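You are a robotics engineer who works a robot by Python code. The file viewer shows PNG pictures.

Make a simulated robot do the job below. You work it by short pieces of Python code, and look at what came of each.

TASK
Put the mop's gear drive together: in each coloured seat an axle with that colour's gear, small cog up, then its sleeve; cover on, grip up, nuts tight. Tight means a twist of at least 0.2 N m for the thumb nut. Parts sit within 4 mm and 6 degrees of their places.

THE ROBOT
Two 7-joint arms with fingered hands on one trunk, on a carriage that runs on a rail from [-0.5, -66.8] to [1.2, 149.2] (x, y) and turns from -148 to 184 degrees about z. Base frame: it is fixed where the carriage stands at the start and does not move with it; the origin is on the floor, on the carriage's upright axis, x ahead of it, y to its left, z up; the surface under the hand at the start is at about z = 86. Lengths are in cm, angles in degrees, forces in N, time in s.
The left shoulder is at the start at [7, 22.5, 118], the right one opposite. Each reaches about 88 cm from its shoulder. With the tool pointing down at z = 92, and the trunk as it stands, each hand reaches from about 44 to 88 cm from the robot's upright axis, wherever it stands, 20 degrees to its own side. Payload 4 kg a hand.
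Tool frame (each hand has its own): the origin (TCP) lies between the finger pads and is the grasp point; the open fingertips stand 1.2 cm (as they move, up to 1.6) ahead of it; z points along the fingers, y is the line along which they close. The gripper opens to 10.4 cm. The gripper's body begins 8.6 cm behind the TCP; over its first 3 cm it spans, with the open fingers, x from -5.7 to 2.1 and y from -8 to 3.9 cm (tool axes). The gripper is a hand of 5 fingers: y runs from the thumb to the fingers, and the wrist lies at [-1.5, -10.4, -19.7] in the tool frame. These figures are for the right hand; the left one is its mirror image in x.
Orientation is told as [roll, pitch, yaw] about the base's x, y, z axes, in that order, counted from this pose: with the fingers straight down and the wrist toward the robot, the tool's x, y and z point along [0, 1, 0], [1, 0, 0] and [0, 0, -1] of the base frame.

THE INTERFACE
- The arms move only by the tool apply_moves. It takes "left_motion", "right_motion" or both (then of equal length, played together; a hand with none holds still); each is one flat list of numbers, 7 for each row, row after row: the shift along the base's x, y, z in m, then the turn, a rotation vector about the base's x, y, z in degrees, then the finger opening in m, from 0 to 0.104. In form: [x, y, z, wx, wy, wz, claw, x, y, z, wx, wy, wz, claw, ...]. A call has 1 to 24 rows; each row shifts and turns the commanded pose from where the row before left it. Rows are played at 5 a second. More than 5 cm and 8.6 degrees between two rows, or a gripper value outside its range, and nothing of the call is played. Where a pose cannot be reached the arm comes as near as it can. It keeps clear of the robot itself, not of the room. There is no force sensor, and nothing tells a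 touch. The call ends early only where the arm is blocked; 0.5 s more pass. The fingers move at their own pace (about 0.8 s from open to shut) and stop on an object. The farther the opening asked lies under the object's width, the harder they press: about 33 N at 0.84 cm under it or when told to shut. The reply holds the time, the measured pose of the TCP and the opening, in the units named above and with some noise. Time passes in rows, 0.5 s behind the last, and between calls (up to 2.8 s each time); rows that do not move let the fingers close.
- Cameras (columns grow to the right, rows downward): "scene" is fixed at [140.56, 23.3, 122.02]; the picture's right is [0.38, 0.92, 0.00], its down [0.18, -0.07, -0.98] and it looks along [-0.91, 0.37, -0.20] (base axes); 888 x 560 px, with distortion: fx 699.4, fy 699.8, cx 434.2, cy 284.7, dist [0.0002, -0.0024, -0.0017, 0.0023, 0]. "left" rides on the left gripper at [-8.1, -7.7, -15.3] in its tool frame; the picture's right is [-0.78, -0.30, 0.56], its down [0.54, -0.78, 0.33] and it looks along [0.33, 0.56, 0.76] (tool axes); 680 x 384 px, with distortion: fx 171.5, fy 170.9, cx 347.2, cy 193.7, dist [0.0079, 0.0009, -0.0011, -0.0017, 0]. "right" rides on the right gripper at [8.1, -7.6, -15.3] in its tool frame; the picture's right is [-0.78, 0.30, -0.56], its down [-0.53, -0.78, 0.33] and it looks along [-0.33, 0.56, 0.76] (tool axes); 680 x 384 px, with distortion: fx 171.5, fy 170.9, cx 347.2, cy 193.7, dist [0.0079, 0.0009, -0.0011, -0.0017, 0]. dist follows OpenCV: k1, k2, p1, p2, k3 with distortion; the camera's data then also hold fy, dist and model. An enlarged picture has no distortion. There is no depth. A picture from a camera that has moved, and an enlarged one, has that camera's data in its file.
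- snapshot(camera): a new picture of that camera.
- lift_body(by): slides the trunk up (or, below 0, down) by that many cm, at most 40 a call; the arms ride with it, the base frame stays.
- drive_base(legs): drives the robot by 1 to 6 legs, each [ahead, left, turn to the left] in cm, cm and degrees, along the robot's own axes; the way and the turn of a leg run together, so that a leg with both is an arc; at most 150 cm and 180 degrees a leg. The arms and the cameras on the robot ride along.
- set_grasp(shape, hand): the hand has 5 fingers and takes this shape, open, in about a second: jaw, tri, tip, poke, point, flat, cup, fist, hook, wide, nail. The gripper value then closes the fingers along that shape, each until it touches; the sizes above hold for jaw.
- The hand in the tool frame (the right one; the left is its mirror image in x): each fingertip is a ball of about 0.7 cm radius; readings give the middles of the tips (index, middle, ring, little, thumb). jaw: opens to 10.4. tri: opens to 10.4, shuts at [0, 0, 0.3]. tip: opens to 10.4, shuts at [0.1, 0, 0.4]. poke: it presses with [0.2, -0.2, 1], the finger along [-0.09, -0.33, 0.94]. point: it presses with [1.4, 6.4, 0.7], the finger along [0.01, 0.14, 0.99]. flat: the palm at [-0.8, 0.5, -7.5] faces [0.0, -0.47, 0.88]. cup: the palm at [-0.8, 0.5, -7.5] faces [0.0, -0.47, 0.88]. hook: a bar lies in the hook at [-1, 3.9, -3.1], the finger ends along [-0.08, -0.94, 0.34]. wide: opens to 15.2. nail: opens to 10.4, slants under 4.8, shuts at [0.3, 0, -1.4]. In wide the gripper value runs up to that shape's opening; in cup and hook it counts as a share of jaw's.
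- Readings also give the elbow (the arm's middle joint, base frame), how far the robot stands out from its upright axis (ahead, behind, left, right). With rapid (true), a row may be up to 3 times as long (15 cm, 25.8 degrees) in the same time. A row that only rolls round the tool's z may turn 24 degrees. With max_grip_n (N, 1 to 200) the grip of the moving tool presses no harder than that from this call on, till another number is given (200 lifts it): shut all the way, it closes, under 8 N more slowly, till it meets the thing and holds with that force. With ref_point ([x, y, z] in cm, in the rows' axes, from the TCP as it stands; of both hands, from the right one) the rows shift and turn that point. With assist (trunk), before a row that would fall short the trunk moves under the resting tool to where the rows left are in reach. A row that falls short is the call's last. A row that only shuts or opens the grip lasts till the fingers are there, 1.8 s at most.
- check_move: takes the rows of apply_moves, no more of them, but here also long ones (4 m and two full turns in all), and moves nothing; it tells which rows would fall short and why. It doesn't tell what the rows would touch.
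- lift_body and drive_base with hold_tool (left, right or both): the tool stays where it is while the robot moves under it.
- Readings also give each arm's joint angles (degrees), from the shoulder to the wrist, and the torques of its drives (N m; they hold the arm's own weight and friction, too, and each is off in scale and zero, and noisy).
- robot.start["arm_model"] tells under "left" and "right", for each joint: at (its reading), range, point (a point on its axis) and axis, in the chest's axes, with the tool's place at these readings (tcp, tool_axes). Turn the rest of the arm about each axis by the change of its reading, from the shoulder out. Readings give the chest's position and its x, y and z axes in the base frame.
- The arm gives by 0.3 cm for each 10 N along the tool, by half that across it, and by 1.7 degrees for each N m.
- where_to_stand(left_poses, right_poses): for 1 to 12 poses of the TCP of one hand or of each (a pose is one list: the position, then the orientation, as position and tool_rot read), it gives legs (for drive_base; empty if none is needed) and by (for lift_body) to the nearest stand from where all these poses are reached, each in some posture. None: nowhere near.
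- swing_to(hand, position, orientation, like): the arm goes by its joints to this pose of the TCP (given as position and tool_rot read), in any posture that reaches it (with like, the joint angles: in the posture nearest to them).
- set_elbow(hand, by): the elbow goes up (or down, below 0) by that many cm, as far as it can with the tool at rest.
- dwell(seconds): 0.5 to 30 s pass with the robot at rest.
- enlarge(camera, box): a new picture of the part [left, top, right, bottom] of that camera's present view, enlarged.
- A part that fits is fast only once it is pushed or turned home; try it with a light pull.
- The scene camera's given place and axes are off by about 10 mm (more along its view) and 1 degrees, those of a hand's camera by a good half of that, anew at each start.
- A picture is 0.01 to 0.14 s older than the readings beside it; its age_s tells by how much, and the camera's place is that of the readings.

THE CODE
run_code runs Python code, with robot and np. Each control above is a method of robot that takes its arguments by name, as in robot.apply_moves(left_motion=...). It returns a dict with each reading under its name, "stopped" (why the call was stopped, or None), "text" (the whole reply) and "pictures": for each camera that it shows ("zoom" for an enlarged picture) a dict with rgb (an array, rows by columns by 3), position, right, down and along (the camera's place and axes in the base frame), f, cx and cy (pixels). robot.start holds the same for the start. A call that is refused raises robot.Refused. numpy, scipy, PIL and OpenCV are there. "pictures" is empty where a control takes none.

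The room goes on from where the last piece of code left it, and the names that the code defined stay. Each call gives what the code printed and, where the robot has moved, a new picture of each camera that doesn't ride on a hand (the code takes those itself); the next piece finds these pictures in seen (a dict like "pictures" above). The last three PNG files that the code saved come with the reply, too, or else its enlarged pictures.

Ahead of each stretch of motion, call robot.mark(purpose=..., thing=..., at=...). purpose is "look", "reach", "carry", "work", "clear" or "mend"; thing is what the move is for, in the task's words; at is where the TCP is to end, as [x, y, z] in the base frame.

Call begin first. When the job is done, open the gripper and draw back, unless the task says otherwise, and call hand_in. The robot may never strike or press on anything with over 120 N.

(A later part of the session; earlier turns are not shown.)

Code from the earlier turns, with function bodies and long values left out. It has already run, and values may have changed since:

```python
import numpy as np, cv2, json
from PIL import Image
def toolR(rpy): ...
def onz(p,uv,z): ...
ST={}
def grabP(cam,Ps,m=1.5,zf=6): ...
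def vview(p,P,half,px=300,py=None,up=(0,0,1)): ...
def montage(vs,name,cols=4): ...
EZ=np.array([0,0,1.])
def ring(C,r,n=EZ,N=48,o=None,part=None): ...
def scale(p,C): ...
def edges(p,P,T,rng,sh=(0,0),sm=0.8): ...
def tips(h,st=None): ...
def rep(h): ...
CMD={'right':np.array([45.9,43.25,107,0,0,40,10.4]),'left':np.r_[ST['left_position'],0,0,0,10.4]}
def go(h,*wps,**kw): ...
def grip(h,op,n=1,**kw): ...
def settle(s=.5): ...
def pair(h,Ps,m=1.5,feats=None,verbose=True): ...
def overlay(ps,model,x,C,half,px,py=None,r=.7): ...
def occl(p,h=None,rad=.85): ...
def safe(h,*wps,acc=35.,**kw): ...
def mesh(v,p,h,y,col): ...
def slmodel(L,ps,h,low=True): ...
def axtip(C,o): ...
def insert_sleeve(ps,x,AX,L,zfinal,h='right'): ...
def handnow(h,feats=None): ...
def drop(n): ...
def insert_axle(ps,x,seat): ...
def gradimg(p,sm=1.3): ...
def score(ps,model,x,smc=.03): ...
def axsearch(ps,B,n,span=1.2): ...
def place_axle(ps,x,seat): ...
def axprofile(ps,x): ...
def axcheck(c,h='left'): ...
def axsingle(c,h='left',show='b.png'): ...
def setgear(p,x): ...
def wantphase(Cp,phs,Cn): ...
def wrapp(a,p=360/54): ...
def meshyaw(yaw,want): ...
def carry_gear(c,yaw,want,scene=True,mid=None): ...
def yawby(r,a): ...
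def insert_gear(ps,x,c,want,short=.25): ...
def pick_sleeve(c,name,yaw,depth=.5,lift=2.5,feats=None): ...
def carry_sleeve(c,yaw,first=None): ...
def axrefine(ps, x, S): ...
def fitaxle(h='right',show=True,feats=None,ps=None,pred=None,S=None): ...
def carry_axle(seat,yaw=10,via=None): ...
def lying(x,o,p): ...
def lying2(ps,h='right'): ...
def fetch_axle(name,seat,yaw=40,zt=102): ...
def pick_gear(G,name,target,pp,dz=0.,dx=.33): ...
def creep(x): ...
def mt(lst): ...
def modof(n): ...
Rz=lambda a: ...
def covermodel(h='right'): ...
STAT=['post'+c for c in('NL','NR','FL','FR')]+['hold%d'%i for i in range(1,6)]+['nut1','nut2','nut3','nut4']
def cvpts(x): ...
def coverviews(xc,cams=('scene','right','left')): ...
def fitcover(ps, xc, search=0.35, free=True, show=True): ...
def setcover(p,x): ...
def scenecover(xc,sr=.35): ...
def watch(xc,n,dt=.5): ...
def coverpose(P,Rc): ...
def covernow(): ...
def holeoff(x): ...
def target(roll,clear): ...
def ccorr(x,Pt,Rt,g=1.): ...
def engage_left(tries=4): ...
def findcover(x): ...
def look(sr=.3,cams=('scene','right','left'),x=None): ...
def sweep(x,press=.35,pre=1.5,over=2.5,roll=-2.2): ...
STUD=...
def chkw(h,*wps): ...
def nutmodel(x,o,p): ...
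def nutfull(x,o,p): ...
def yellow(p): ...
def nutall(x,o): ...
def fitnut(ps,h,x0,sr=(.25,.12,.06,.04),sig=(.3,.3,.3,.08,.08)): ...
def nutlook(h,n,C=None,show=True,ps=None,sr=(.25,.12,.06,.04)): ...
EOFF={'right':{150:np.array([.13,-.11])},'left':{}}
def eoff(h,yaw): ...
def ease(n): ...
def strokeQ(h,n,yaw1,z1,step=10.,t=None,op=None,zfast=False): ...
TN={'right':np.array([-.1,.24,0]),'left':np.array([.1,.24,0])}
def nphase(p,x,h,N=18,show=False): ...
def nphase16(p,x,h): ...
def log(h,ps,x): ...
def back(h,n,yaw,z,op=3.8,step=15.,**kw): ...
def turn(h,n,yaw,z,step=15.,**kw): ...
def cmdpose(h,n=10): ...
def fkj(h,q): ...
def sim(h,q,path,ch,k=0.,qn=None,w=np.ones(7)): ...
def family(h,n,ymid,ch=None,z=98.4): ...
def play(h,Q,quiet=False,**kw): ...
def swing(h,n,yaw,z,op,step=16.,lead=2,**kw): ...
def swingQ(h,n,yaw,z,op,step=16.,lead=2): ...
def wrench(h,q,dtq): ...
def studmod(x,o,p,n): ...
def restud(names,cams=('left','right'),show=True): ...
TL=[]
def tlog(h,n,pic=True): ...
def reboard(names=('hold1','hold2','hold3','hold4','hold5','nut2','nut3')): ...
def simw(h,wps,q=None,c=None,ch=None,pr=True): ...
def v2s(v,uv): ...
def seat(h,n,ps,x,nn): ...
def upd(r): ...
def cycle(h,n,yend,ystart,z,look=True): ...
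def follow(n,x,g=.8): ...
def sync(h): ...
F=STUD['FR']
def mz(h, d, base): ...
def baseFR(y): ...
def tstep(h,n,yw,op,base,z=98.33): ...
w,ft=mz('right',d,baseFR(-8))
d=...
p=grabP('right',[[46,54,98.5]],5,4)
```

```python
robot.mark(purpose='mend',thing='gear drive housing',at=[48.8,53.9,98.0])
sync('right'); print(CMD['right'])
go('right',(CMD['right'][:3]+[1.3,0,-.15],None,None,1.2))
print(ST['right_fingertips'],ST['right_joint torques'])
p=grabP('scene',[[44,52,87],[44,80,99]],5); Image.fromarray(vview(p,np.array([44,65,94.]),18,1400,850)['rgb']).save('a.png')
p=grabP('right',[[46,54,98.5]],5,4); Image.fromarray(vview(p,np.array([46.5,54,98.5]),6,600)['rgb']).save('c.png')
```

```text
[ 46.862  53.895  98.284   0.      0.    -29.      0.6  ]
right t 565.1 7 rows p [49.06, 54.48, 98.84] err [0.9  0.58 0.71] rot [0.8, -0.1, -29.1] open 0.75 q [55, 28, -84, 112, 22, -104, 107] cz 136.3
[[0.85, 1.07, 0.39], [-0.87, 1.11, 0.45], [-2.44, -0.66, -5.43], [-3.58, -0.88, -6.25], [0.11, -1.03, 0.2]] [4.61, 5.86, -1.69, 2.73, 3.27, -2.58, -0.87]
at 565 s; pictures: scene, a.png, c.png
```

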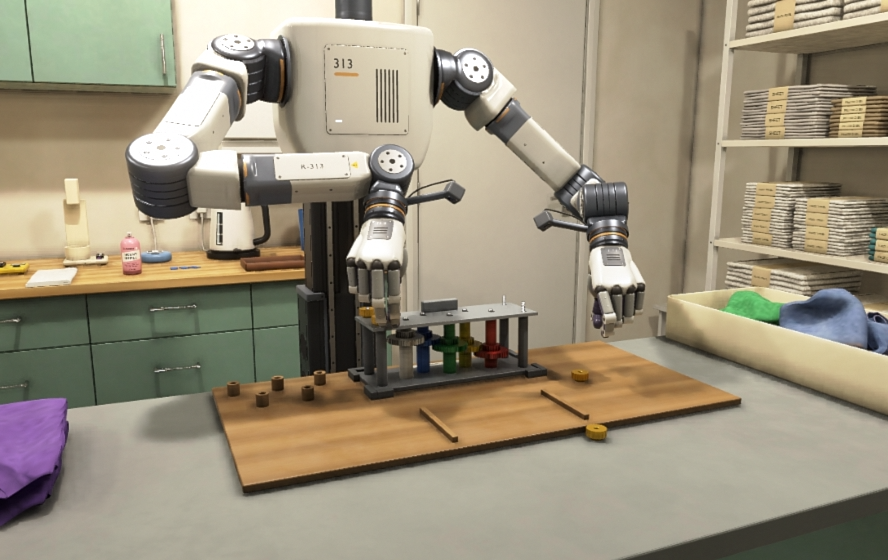

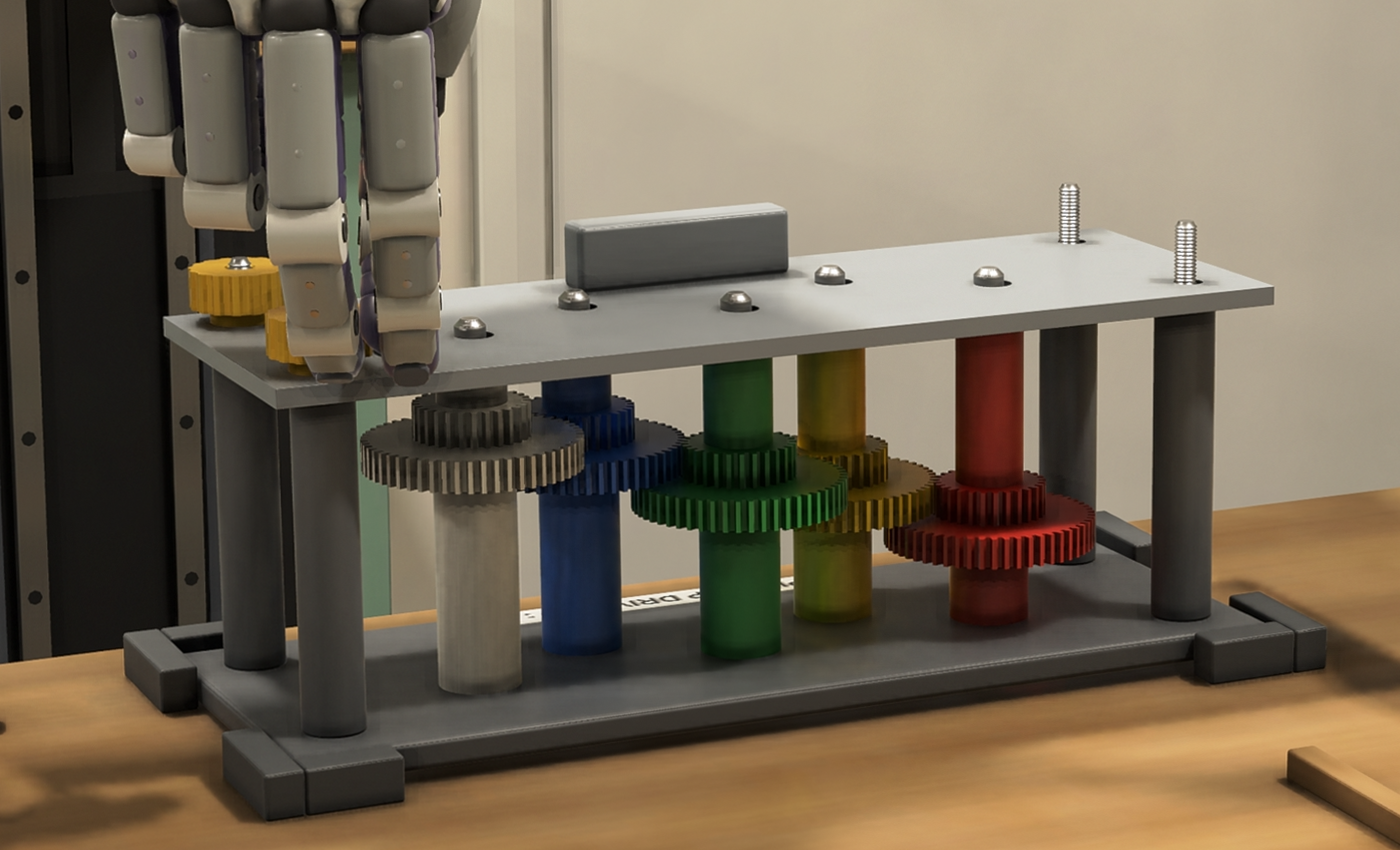

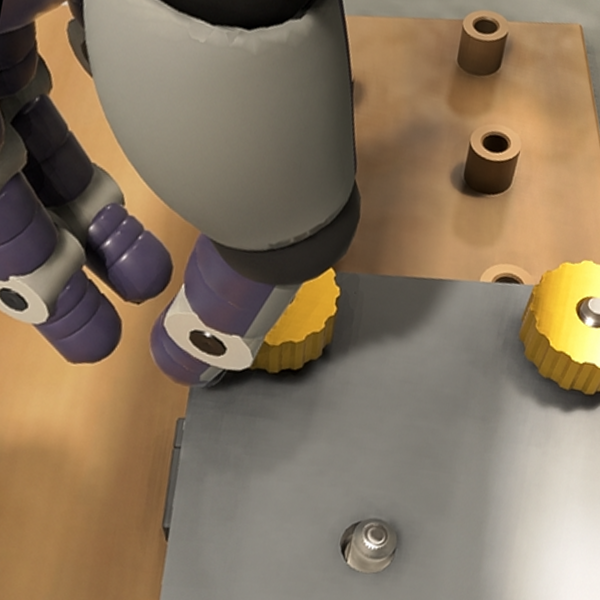

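```python
print('sync',sync('right').round(2)); c=CMD['right'][:3].copy(); a=np.array(ST['right_position'])
go('right',(a+[.6,.1,.2],None,None,2.5,.4),(a+[.9,.1,2.6],None,None,5))
print(ST['right_fingertips'],ST['right_joint torques'])
p=grabP('scene',[[44,52,87],[44,80,99]],5); Image.fromarray(vview(p,np.array([44,65,94.]),18,1400,850)['rgb']).save('b.png')
reboard(); restud(['NL','FL'])
```

```text
sync [0.06 0.07 0.06]
right t 567.1 7 rows p [49.99, 54.67, 101.33] err [ 0.03  0.09 -0.11] rot [0.1, 0.2, -28.8] open 0.54 q [58, 27, -82, 112, 25, -106, 105] cz 136.3
[[0.85, 1.07, 0.39], [-0.87, 1.11, 0.45], [-2.44, -0.66, -5.43], [-3.58, -0.88, -6.25], [-0.06, -1.26, 0.29]] [14.28, 1.79, 5.16, 2.14, -0.45, -0.26, 0.0]
hold1 [-0.017 -0.001  0.   ] 1.00
hold2 [-0.018 -0.004  0.   ] 0.86
hold3 [-0.015 -0.005  0.   ] 1.00
hold4 [-0.009 -0.017  0.   ] 0.97
hold5 [-0.037 -0.01   0.   ] 1.00
nut3 [-0.045  0.027  0.   ] 0.86
board [-0.018 -0.005] -0.0 res 0.012
locate: few features 2
locate 3 d [-0.03 -0.    0.08] [-0.08  0.05  0.04] res 0.004
NL  scene side -0.029 (dir [-0.48 -0.88]) q 1.00; left [ 0.031 -0.025] q 0.98;
FL  scene side 0.012 (dir [-0.51 -0.86]) q 0.96; left [ 0.104 -0.064] q 0.94;
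at 567 s; pictures: scene, b.png, a.png
```

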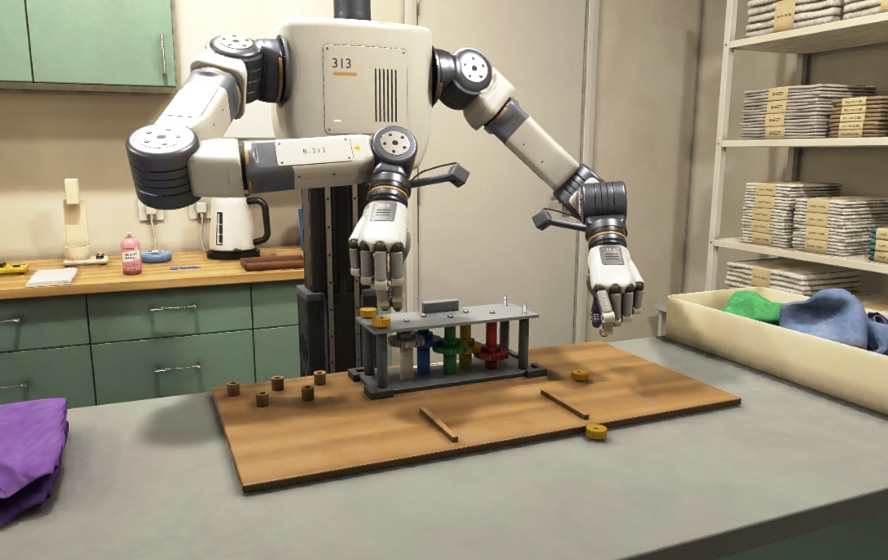

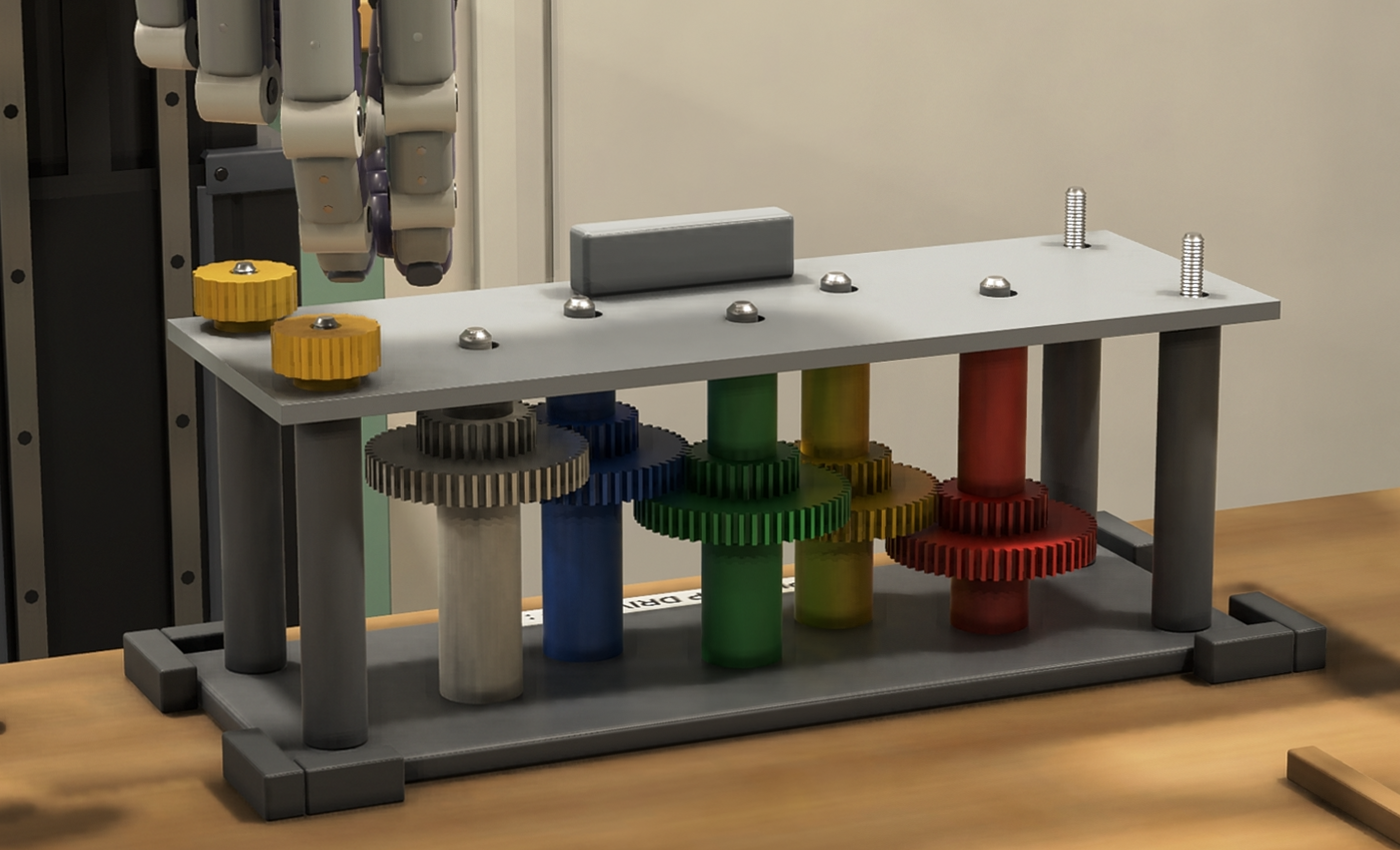

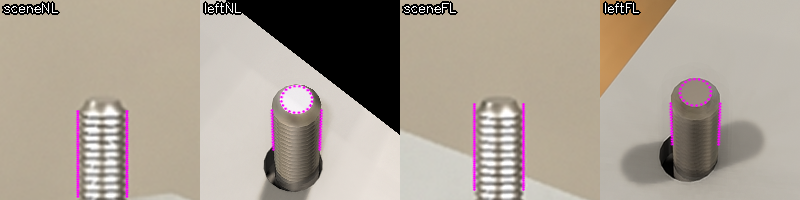

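```python
def baseNR(y):
    K={-18:[10.9,1.3,4.1,4.0,-.4,0,.05],34:[10.5,2.5,4.7,3.6,0,.2,.04],44:[10.3,2.7,4.7,3.2,.1,.4,.04]}
    return np.array([np.interp(y,sorted(K),[K[k][j] for k in sorted(K)]) for j in range(7)])
for d in TL:
    y=d['cmd'][5]; b=baseNR(y) if d['cmd'][0]<44 else baseFR(y); w,ft=mz('right',d,b)
    print('t %.0f yaw %.0f ask %.2f'%(d['t'],y,d['cmd'][6]),'ph %.1f'%d['ph'],'twist %.2f'%-w[5],'F',ft.round(1),'nut in tool',d['it'].round(2),'tip z',d['tips'][:,2],'dist',np.linalg.norm(d['tips'][:,:2]-d['it'][:2],axis=1).round(2))
def sphase(p,C):
    # scallop phase from the top outline
    P,T=ring(C,1.275,EZ,216); s=scale(p,C); E,nr,w=edges(p,P,T,.09*s); ok=(w>.3)&(occl(p,'right',.78)(P))&(occl(p,'left',.78)(P))
    Q=np.array([onz(p,e,C[2]) for e in E]); d=Q[:,:2]-C[:2]; r=np.linalg.norm(d,axis=1); a=np.arctan2(d[:,1],d[:,0]); ok&=np.abs(r-1.27)<.1
    A=np.c_[np.cos(16*a),np.sin(16*a),np.ones(len(a)),np.cos(a),np.sin(a)][ok]; co=np.linalg.lstsq(A,r[ok],rcond=None)[0]
    return round(np.degrees(np.arctan2(co[1],co[0]))/16,1),round(np.hypot(*co[:2]),3),int(ok.sum())
VS=[]
for n in ('NR','FR'):
    ps=pair('right',[STUD[n]-[0,0,.7]],2.6,[f for f in STAT if not f.startswith('stud')]); x,q,model=fitnut(ps,'right',np.r_[STUD[n][:2],98.38,0,0])
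    print(n,x.round(3),q,[sphase(p,x[:3]) for p in ps]); VS+=overlay(ps,model,x,x[:3]-[0,0,.5],2,400); STUD[n][:2]=x[:2]
montage(VS,'a.png')
```

```text
t 467 yaw 42 ask 3.80 ph 4.2 twist -0.01 F [-0.8  1.2  0. ] nut in tool [-0.02  0.38 -0.04] tip z [0.37 0.37 0.35] dist [2.42 2.43 3.  ]
t 469 yaw 42 ask 0.00 ph 4.7 twist -0.05 F [-1.9 -0.2 -1.2] nut in tool [-0.01  0.29 -0.09] tip z [0.39 0.35 0.3 ] dist [1.59 1.59 1.83]
t 470 yaw 37 ask 0.00 ph 3.3 twist 0.09 F [-4.3  3.5  0.4] nut in tool [-0.7   0.51 -0.08] tip z [0.32 0.33 0.2 ] dist [1.74 1.51 1.87]
t 471 yaw 32 ask 0.00 ph 6.1 twist -0.07 F [-13.1  -0.1  -1.3] nut in tool [-1.97  1.05 -0.27] tip z [ 0.09  0.31 -0.07] dist [2.86 1.58 2.61]
t 473 yaw 34 ask 3.80 ph -0.5 twist -0.03 F [-0.8  1.3 -0.4] nut in tool [-0.44  0.22  0.04] tip z [0.39 0.42 0.29] dist [2.67 2.53 2.98]
t 540 yaw 55 ask 0.00 ph -9.8 twist 0.07 F [-3.7  0.2 -1.1] nut in tool [-0.36  0.23 -0.09] tip z [0.42 0.39 0.17] dist [1.62 1.56 1.81]
t 541 yaw 40 ask 0.00 ph -4.5 twist 0.07 F [-2.9  0.6 -0.5] nut in tool [-0.34  0.17 -0.12] tip z [0.42 0.39 0.21] dist [1.65 1.63 1.87]
t 542 yaw 25 ask 0.00 ph 2.8 twist 0.02 F [-3.7  1.1 -1.2] nut in tool [-0.36  0.2  -0.08] tip z [0.42 0.43 0.21] dist [1.65 1.63 1.9 ]
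t 543 yaw 15 ask 0.00 ph -6.0 twist 0.09 F [-5.   0.5 -0.7] nut in tool [-0.36  0.2  -0.1 ] tip z [0.42 0.43 0.21] dist [1.64 1.63 1.91]
t 544 yaw 5 ask 0.00 ph 9.5 twist 0.14 F [-4.   1.6 -0.2] nut in tool [-0.42  0.2  -0.1 ] tip z [0.28 0.46 0.2 ] dist [1.63 1.58 1.85]
t 544 yaw -3 ask 0.00 ph 7.7 twist 0.08 F [-3.   2.1 -0.5] nut in tool [-0.52  0.19 -0.08] tip z [0.28 0.46 0.14] dist [1.72 1.57 1.75]
t 545 yaw -10 ask 0.00 ph 4.0 twist 0.08 F [-0.6  1.2  1.8] nut in tool [-0.49  0.2  -0.07] tip z [0.37 0.43 0.26] dist [1.64 1.64 1.9 ]
t 546 yaw -17 ask 0.00 ph -3.3 twist 0.08 F [-2.1  0.5 -0.8] nut in tool [-0.5   0.25 -0.07] tip z [0.25 0.41 0.25] dist [1.69 1.59 1.96]
t 547 yaw -24 ask 0.00 ph -6.6 twist 0.04 F [-3.6 -0.1 -0.4] nut in tool [-0.7   0.16 -0.13] tip z [0.31 0.33 0.2 ] dist [1.81 1.49 1.89]
t 548 yaw -31 ask 0.00 ph -6.2 twist 0.08 F [-4.5  0.5 -1.1] nut in tool [-0.88  0.3   0.13] tip z [0.28 0.34 0.21] dist [1.9  1.4  2.02]
t 551 yaw 48 ask 3.80 ph -5.8 twist 0.03 F [-1.2  1.6 -0.3] nut in tool [-0.13  0.25 -0.1 ] tip z [0.31 0.45 0.33] dist [2.54 2.45 2.9 ]
t 553 yaw 48 ask 1.30 ph -5.9 twist 0.01 F [-1.7  2.3 -2.7] nut in tool [-0.03  0.26 -0.12] tip z [0.39 0.26 0.18] dist [1.54 1.5  1.84]
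t 554 yaw 40 ask 1.30 ph -6.1 twist 0.16 F [-3.6  3.  -2.4] nut in tool [-0.08  0.24 -0.07] tip z [0.27 0.34 0.19] dist [1.56 1.64 1.84]
t 554 yaw 32 ask 1.30 ph -8.8 twist 0.21 F [-4.   4.2 -1.9] nut in tool [-0.15  0.25 -0.06] tip z [0.27 0.37 0.19] dist [1.6  1.64 1.92]
t 555 yaw 24 ask 1.30 ph 8.8 twist 0.16 F [-3.1  2.6 -1.7] nut in tool [-0.13  0.25 -0.03] tip z [0.27 0.37 0.19] dist [1.58 1.65 1.92]
t 556 yaw 24 ask 0.95 ph 6.2 twist 0.27 F [-1.1  1.6 -2. ] nut in tool [-0.04  0.24 -0.04] tip z [0.33 0.26 0.24] dist [1.73 1.63 1.8 ]
t 557 yaw 16 ask 0.95 ph 2.9 twist 0.23 F [ 2.3  3.1 -0.5] nut in tool [ 0.28  0.26 -0.05] tip z [0.25 0.3  0.17] dist [1.51 1.62 1.79]
t 558 yaw 8 ask 0.95 ph 3.2 twist 0.20 F [ 2.6  4.8 -0.5] nut in tool [ 0.22  0.29 -0.05] tip z [0.25 0.3  0.17] dist [1.51 1.56 1.81]
t 559 yaw 0 ask 0.95 ph 3.4 twist 0.12 F [1.9 3.9 0.9] nut in tool [ 0.12  0.32 -0.06] tip z [0.3  0.28 0.28] dist [1.5  1.51 1.89]
t 560 yaw -8 ask 0.95 ph 3.0 twist 0.16 F [-3.2  4.2  0.8] nut in tool [-0.22  0.31 -0.03] tip z [0.3  0.44 0.23] dist [1.53 1.58 1.89]
t 560 yaw -8 ask 0.60 ph 2.6 twist 0.15 F [-4.1  2.5  0.2] nut in tool [-0.19  0.28  0.  ] tip z [0.29 0.42 0.23] dist [1.5  1.59 1.86]
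t 561 yaw -15 ask 0.60 ph 2.4 twist 0.26 F [-2.8  3.1  0.5] nut in tool [-0.2   0.25 -0.01] tip z [0.24 0.35 0.13] dist [1.64 1.54 1.71]
t 562 yaw -22 ask 0.60 ph 2.7 twist 0.09 F [0.1 3.4 1.4] nut in tool [-0.04  0.2   0.02] tip z [0.29 0.36 0.23] dist [1.46 1.6  1.87]
t 563 yaw -29 ask 0.60 ph 5.0 twist -0.08 F [-1.8 -2.7  3.3] nut in tool [ 0.01 -0.22  0.06] tip z [-0.2  -0.31 -1.21] dist [0.56 0.98 2.22]
locate 3 d [-0.03 -0.    0.08] [-0.08  0.05  0.04] res 0.004
NR [40.772 53.939 98.393  0.002 -0.001] 0.8160864114761353 [(np.float64(0.3), np.float64(0.032), 214), (np.float64(-0.0), np.float64(0.038), 216)]
locate 3 d [-0.03 -0.    0.08] [-0.08  0.05  0.04] res 0.004
FR [47.154 53.899 98.383  0.001 -0.   ] 0.8156406879425049 [(np.float64(3.2), np.float64(0.025), 201), (np.float64(3.5), np.float64(0.037), 111)]
at 567 s; pictures: a.png
```

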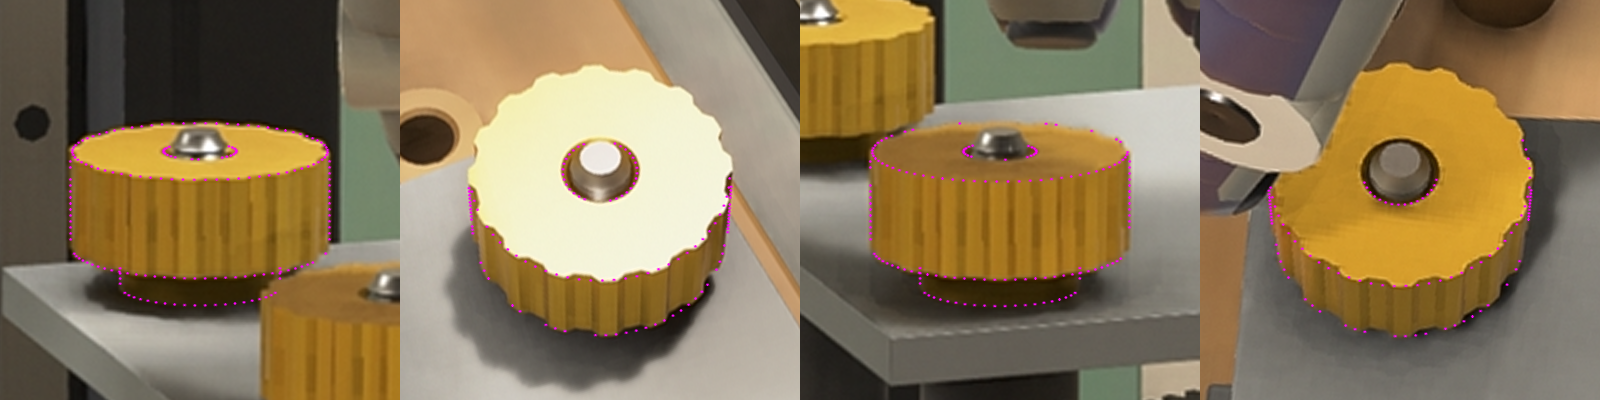

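```python
sync('right'); F=STUD['FR']; TN['right']=np.array([-.02,.16,0])
EOFF['right']={-20:np.array([.02,.0]),60:np.array([.02,-.06]),150:np.array([.08,-.08]),237:np.array([.13,.07])}
def at(h,n,yaw,z): return np.r_[STUD[n][:2]-(toolR([0,0,yaw])@TN[h])[:2]-eoff(h,yaw),z]
T=at('right','FR',102,98.28)
robot.mark(purpose='reach',thing='thumb nut',at=T.round(1).tolist())
safe('right',(T+[0.2,0.1,2.6],[0,0,106],3.8,14,1.),(T,[0,0,102],None,5))
print('sync',sync('right').round(2)); d=tlog('right','FR'); print(d['it'],d['tips'])
montage([vview(p,d['x'][:3],3,500) for p in d['ps']],'a.png')
```

```text
right t 571.7 21 rows p [47.17, 53.67, 98.31] err [ 0.05 -0.14  0.03] rot [0.1, -0.1, 102.4] open 3.51 q [73, 42, -97, 96, 109, -50, -62] cz 136.2
sync [ 0.02 -0.05  0.01]
yaw 102 err 0.4 op 3.51 tq [14.63, 2.97, 6.24, 1.14, 0.71, 0.35, -0.02] tips [[0.92, 2.66], [-0.9, 2.54], [0.03, -2.57]] ph 3.7 nut [ 0.02 -0.   -0.21] tool [-0.    0.16] hc [ 0.07 -0.02  0.07]
[-0.004  0.157 -0.035] [[ 0.92  2.66  0.36]
 [-0.9   2.54  0.31]
 [ 0.03 -2.57  0.36]]
at 572 s; pictures: scene, a.png
```

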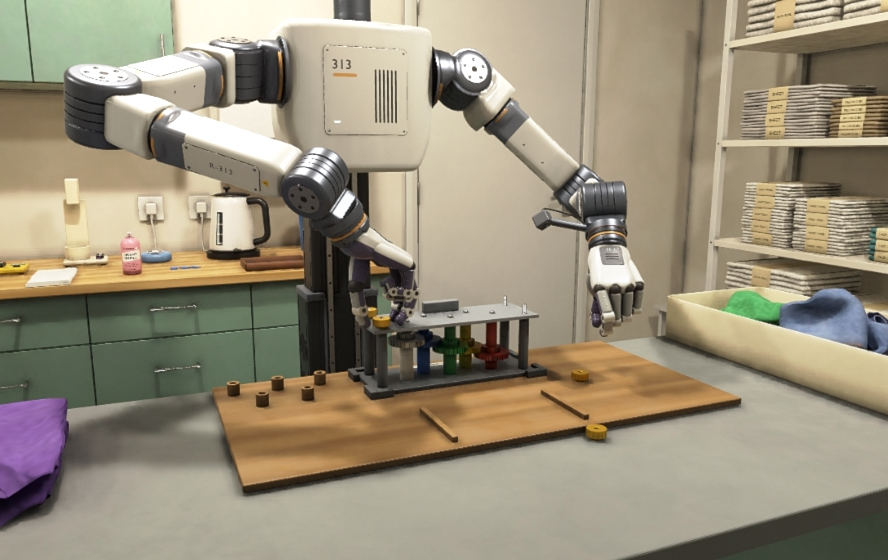

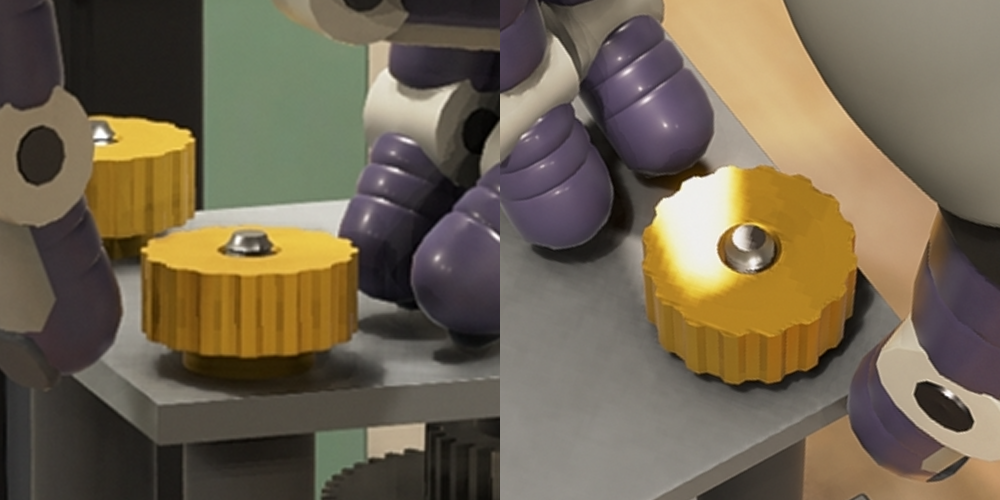

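```python
robot.mark(purpose='work',thing='thumb nut',at=CMD['right'][:3].round(1).tolist())
def base2(y):
    K={50:[12.0,2.4,5.3,3.0,.25,.45,.03],64:[12.3,2.3,5.4,2.7,.38,.48,.03],84:[13.4,2.2,5.6,1.6,.55,.25,.03],102:[14.4,2.6,5.9,1.2,.65,.05,.03]}
    return np.array([np.interp(y,sorted(K),[K[k][j] for k in sorted(K)]) for j in range(7)])
grip('right',.9,max_grip_n=200,quiet=True); d=tlog('right','FR'); w,ft=mz('right',d,base2(102)); print('   F',ft.round(1),'twist %.2f'%-w[5],np.linalg.norm(d['tips'][:,:2]-d['it'][:2],axis=1).round(2))
if abs(d['it'][0])<.3 and d['op']>1.2:
    d=tstep('right','FR',82,.9,base2,z=CMD['right'][2]); print(np.linalg.norm(d['tips'][:,:2]-d['it'][:2],axis=1).round(2))
montage([vview(t['ps'][1],t['x'][:3],3,400) for t in TL[-3:]]+[vview(t['ps'][0],t['x'][:3],3,400) for t in TL[-3:]],'a.png',3)
```

```text
yaw 102 err 0.4 op 1.57 tq [15.17, 0.91, 7.22, 2.38, 1.45, 0.33, 0.08] tips [[1.1, 1.43], [-0.79, 1.61], [-0.08, -1.45]] ph 3.5 nut [-0.03  0.01 -0.24] tool [0.05 0.36] hc [ 0.11 -0.19 -0.08]
   F [ 0.4  2.8 -3.1] twist -0.03 [1.5  1.51 1.81]
yaw 82 err 0.5 op 1.63 tq [14.97, 1.28, 8.29, 1.91, 0.89, 1.4, 0.12] tips [[0.75, 1.54], [-0.62, 1.71], [-0.59, -1.56]] ph 3.0 nut [ 0.08  0.03 -0.23] tool [-0.2   0.23] hc [-0.07 -0.08 -0.1 ]
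   lag -2.9 F tool [-1.7  3.2 -3.6] twist 0.12
[1.62 1.54 1.83]
at 574 s; pictures: scene, a.png
```

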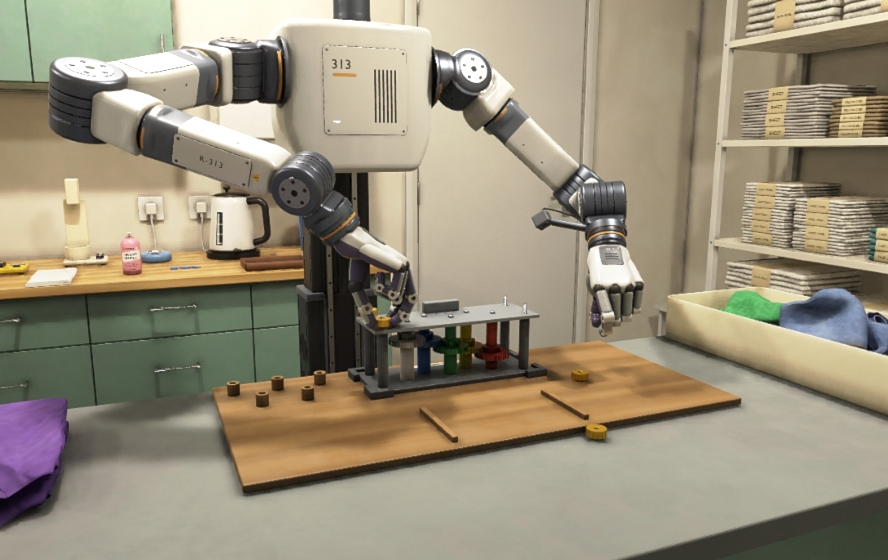

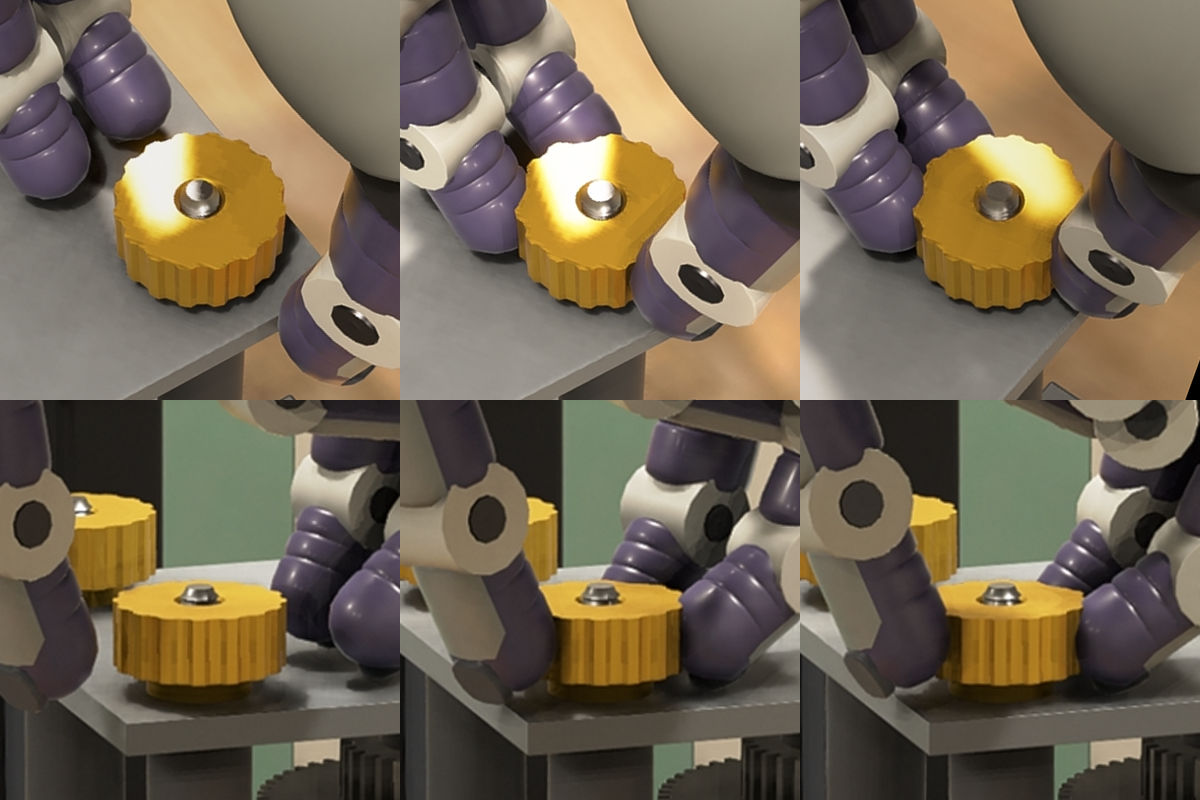

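```python
def hold(h,n,base,k=3,s=.5):
    for i in range(k):
        settle(s); d=tlog(h,n); w,ft=mz(h,d,base(CMD[h][5])); print('   F',ft.round(1),'twist %.2f'%-w[5],np.linalg.norm(d['tips'][:,:2]-d['it'][:2],axis=1).round(2))
        if abs(d['it'][0])>.6 or d['op']<1.1: break
    return d
d=hold('right','FR',base2,3)
montage([vview(t['ps'][1],t['x'][:3],3,400) for t in TL[-3:]]+[vview(t['ps'][0],t['x'][:3],3,400) for t in TL[-3:]],'a.png',3)
```

```text
yaw 82 err 0.6 op 1.65 tq [15.17, 1.17, 7.78, 1.57, 0.88, 1.06, 0.16] tips [[0.75, 1.54], [-0.65, 1.71], [-0.49, -1.53]] ph 3.1 nut [ 0.08  0.04 -0.22] tool [-0.1   0.21] hc [ 0.02 -0.07 -0.07]
   F [-1.3  2.2 -3.3] twist 0.16 [1.58 1.6  1.78]
yaw 82 err 0.7 op 1.61 tq [15.21, 0.72, 7.61, 1.88, 0.99, 0.95, 0.23] tips [[0.75, 1.54], [-0.65, 1.71], [-0.49, -1.53]] ph 3.0 nut [ 0.05  0.05 -0.23] tool [-0.03  0.22] hc [ 0.06 -0.08 -0.07]
   F [-0.5  2.2 -3.5] twist 0.20 [1.54 1.61 1.81]
yaw 82 err 0.6 op 1.57 tq [13.24, 0.16, 6.15, 4.03, 1.63, 0.67, 0.44] tips [[1.0, 1.71], [-0.98, 1.17], [0.07, -1.45]] ph 2.6 nut [-0.09  0.13 -0.18] tool [0.33 0.34] hc [ 0.26 -0.17  0.11]
   F [ 3.9  3.2 -2.7] twist 0.25 [1.52 1.55 1.81]
at 576 s; pictures: scene, a.png
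```

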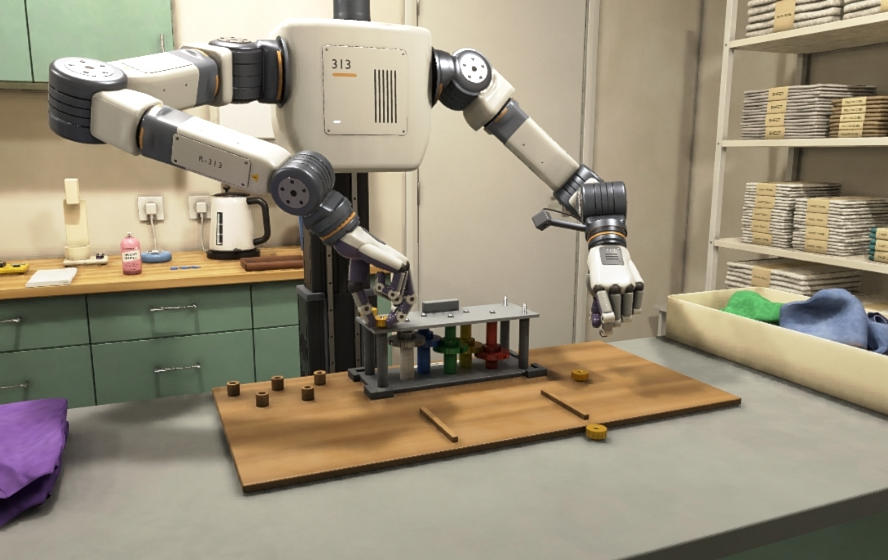

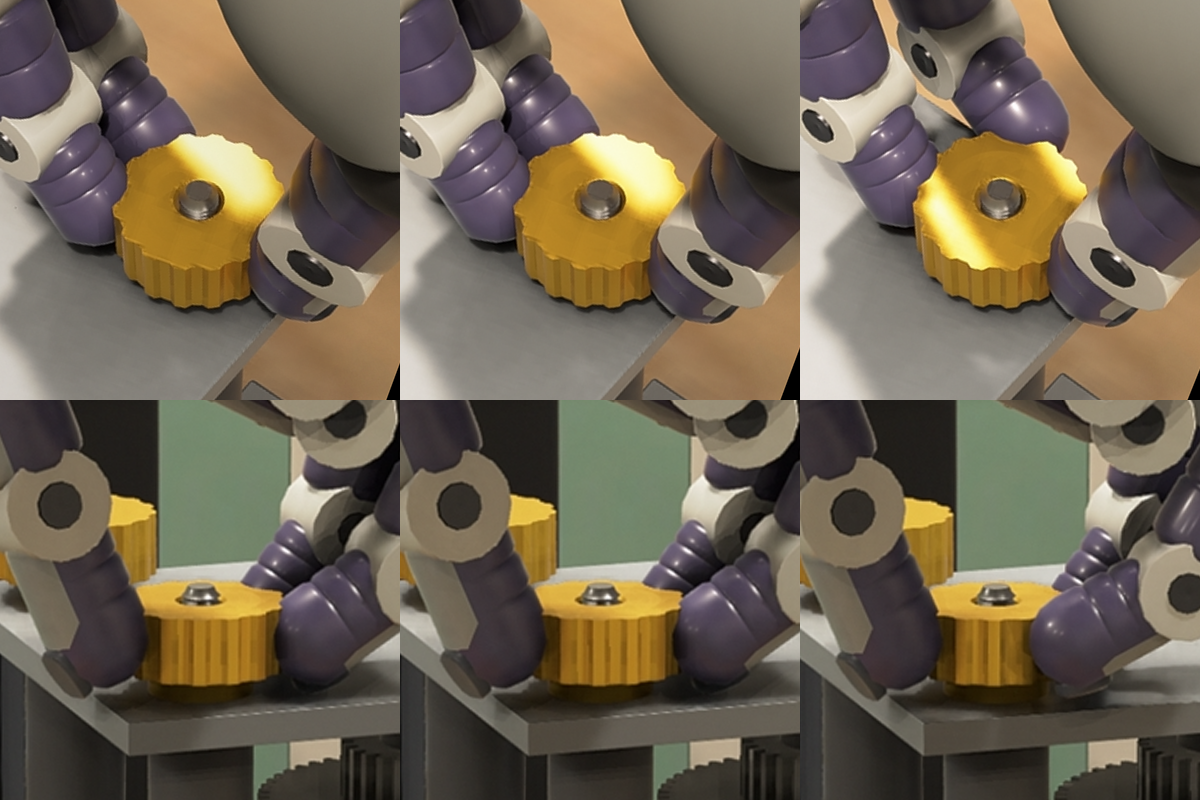

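```python
d=hold('right','FR',base2,4)
montage([vview(t['ps'][1],t['x'][:3],3,400) for t in TL[-4:]]+[vview(t['ps'][0],t['x'][:3],3,400) for t in TL[-4:]],'a.png',4)
# scale check of the seventh drive, from the moment the thumb's back pressed on the nut
q=[55,28,-84,112,22,-104,107]; p,Rm,J,el=fkj('right',q); J=J.copy(); J[:3]/=100; r=Rm@np.array([-.15,-1.65,.4])/100; Jn=J[:3]+np.cross(J[3:].T,r).T
dt=np.array([4.61,5.86,-1.69,2.73,3.27,-2.58,-0.87])-np.array([13.2,1.3,4.8,3.0,-.2,-.23,.03]); sg=np.array([.8,.7,.5,.7,.3,.25])
f=np.linalg.lstsq(Jn.T[:6]/sg[:,None],dt[:6]/sg,rcond=None)[0]; print(f.round(1),(Jn.T@f).round(2),dt.round(2))
```

```text
yaw 82 err 0.6 op 1.57 tq [13.03, 0.45, 6.1, 4.39, 1.55, 0.77, 0.44] tips [[1.0, 1.71], [-0.98, 1.17], [0.07, -1.45]] ph 2.8 nut [-0.12  0.07 -0.14] tool [0.43 0.3 ] hc [ 0.33 -0.2   0.07]
   F [ 4.   3.4 -2.7] twist 0.24 [1.52 1.65 1.79]
yaw 82 err 0.6 op 1.6 tq [12.7, -0.13, 5.88, 3.75, 1.58, 0.7, 0.37] tips [[0.88, 1.71], [-0.98, 1.17], [0.07, -1.45]] ph 3.4 nut [-0.11  0.09 -0.15] tool [0.39 0.32] hc [ 0.3  -0.19  0.1 ]
   F [ 3.4  3.9 -1.1] twist 0.19 [1.47 1.62 1.8 ]
yaw 82 err 0.6 op 1.6 tq [12.88, 0.07, 5.73, 3.5, 1.59, 0.81, 0.43] tips [[0.88, 1.71], [-0.98, 1.17], [0.07, -1.45]] ph 3.2 nut [-0.11  0.09 -0.15] tool [0.39 0.32] hc [ 0.3  -0.19  0.09]
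   F [ 3.1  4.1 -0.6] twist 0.29 [1.47 1.62 1.8 ]
yaw 82 err 0.6 op 1.6 tq [12.97, 0.13, 5.91, 3.95, 1.55, 0.76, 0.45] tips [[0.88, 1.71], [-0.98, 1.17], [0.07, -1.45]] ph 3.2 nut [-0.11  0.09 -0.15] tool [0.39 0.32] hc [ 0.3  -0.19  0.09]
   F [ 3.6  3.8 -1.6] twist 0.28 [1.47 1.61 1.8 ]
[-14.4  -9.3  -8.2] [-8.74  4.09 -6.63 -0.33  3.29 -2.47 -0.93] [-8.59  4.56 -6.49 -0.27  3.47 -2.35 -0.9 ]
at 578 s; pictures: scene, a.png
```

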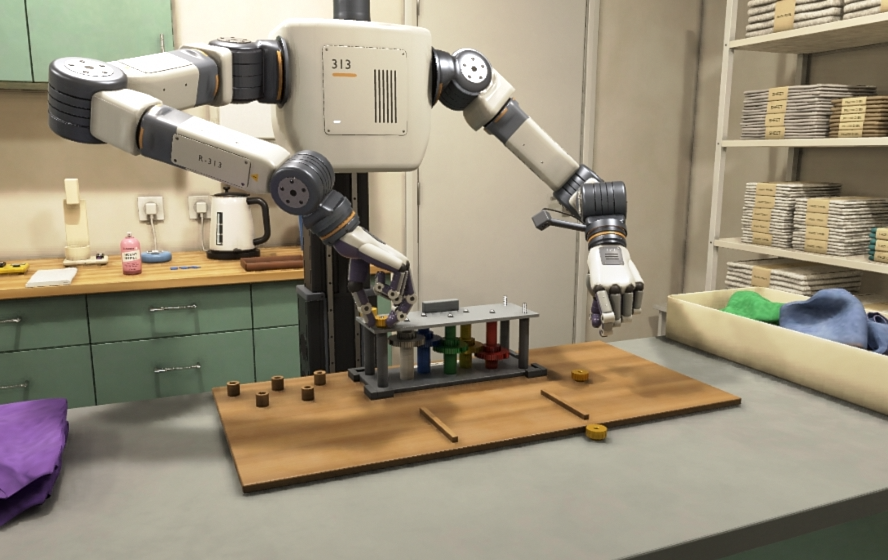

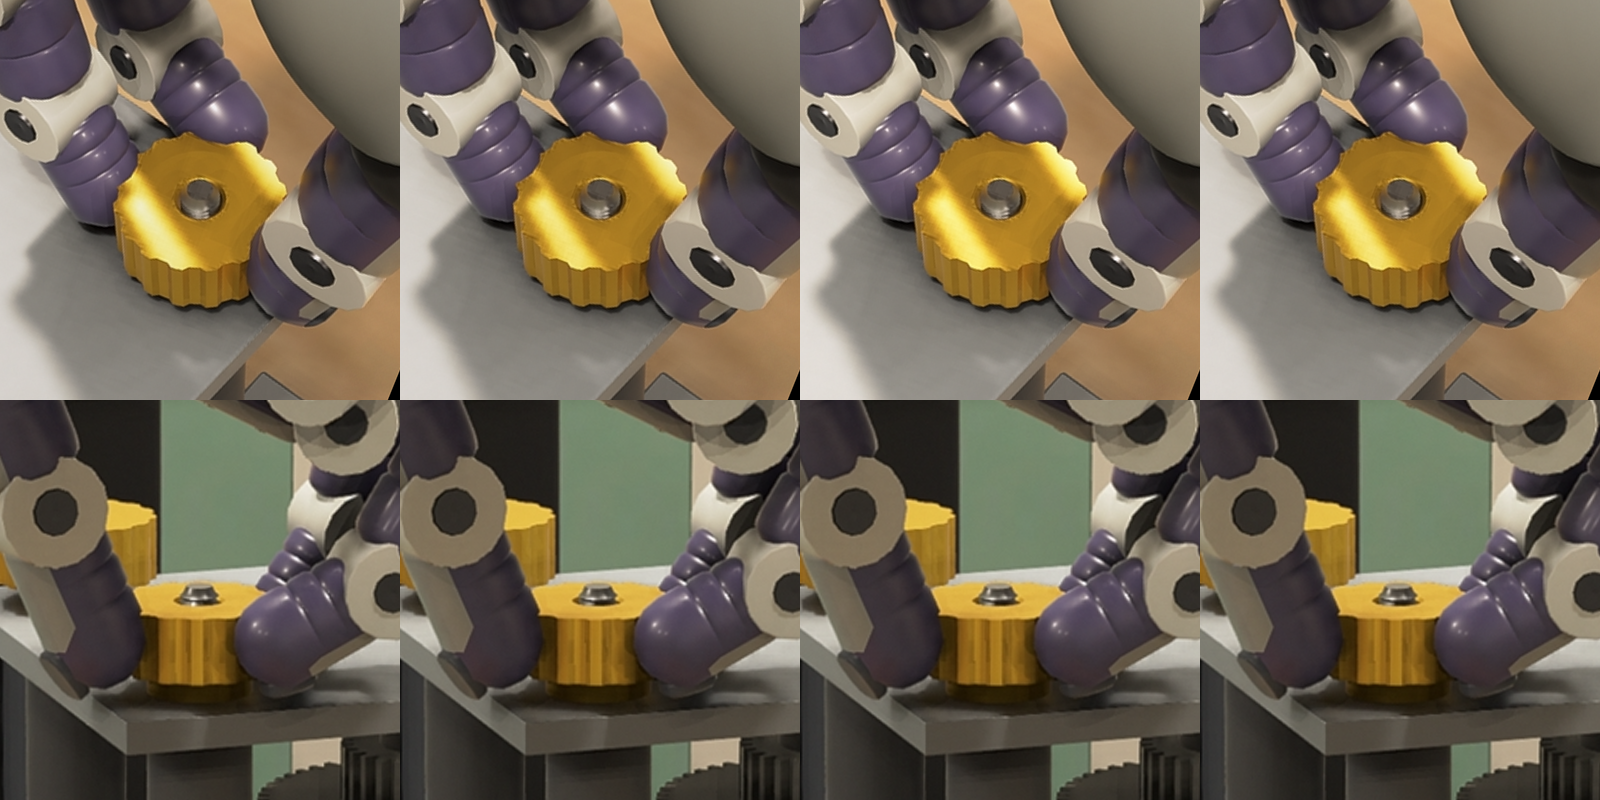

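```python
robot.mark(purpose='clear',thing='thumb nut',at=(CMD['right'][:3]+[0,0,2.2]).round(1).tolist())
grip('right',3.8,quiet=True); sync('right')
ps=pair('right',[STUD['NR']-[0,0,.7],STUD['FR']-[0,0,.7]],2.6,[f for f in STAT if not f.startswith('stud')])
for n in ('FR','NR'):
    x,q,model=fitnut(ps,'right',np.r_[STUD[n][:2],98.38,0,0]); print(n,x.round(3),q,[sphase(p,x[:3]) for p in ps])
    if n=='FR': dF=x[:2]-STUD['FR'][:2]
for n in ('FR','NR'): STUD[n][:2]+=dF
T=at('right','NR',104,98.28); c=CMD['right'][:3].copy()
robot.mark(purpose='reach',thing='thumb nut',at=T.round(1).tolist())
safe('right',(c+[0,0,2.6],[0,0,86],None,8,1.),(T+[0.1,0,2.6],[0,0,104],None,12,1.),(T,[0,0,104],None,5))
print('sync',sync('right').round(2)); d=tlog('right','NR'); print(d['it'])
montage([vview(p,d['x'][:3],3,500) for p in d['ps']],'a.png')
```

```text
locate 3 d [ 0.1  -0.01  0.07] [-0.03 -0.09  0.02] res 0.005
FR [47.145 53.951 98.395  0.002  0.004] 0.7801298499107361 [(np.float64(2.8), np.float64(0.027), 209), (np.float64(3.2), np.float64(0.031), 213)]
NR [40.748 54.009 98.395  0.001 -0.001] 0.7970414161682129 [(np.float64(-0.1), np.float64(0.037), 157), (np.float64(-0.2), np.float64(0.037), 216)]
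right t 581.0 8 rows p [40.66, 54.07, 98.2] err [-0.07  0.17 -0.08] rot [0.0, -0.1, 104.2] open 3.97 q [72, 46, -101, 109, 101, -45, -54] cz 136.4
sync [0.02 0.01 0.04]
yaw 104 err 0.2 op 3.97 tq [12.89, 2.1, 5.55, 1.66, 0.63, 0.41, 0.03] tips [[0.95, 2.63], [-0.83, 2.65], [-0.01, -2.76]] ph -0.4 nut [-0.04  0.01 -0.2 ] tool [-0.    0.15] hc [ 0.01 -0.05 -0.05]
[-0.001  0.152 -0.13 ]
at 581 s; pictures: scene, a.png
```

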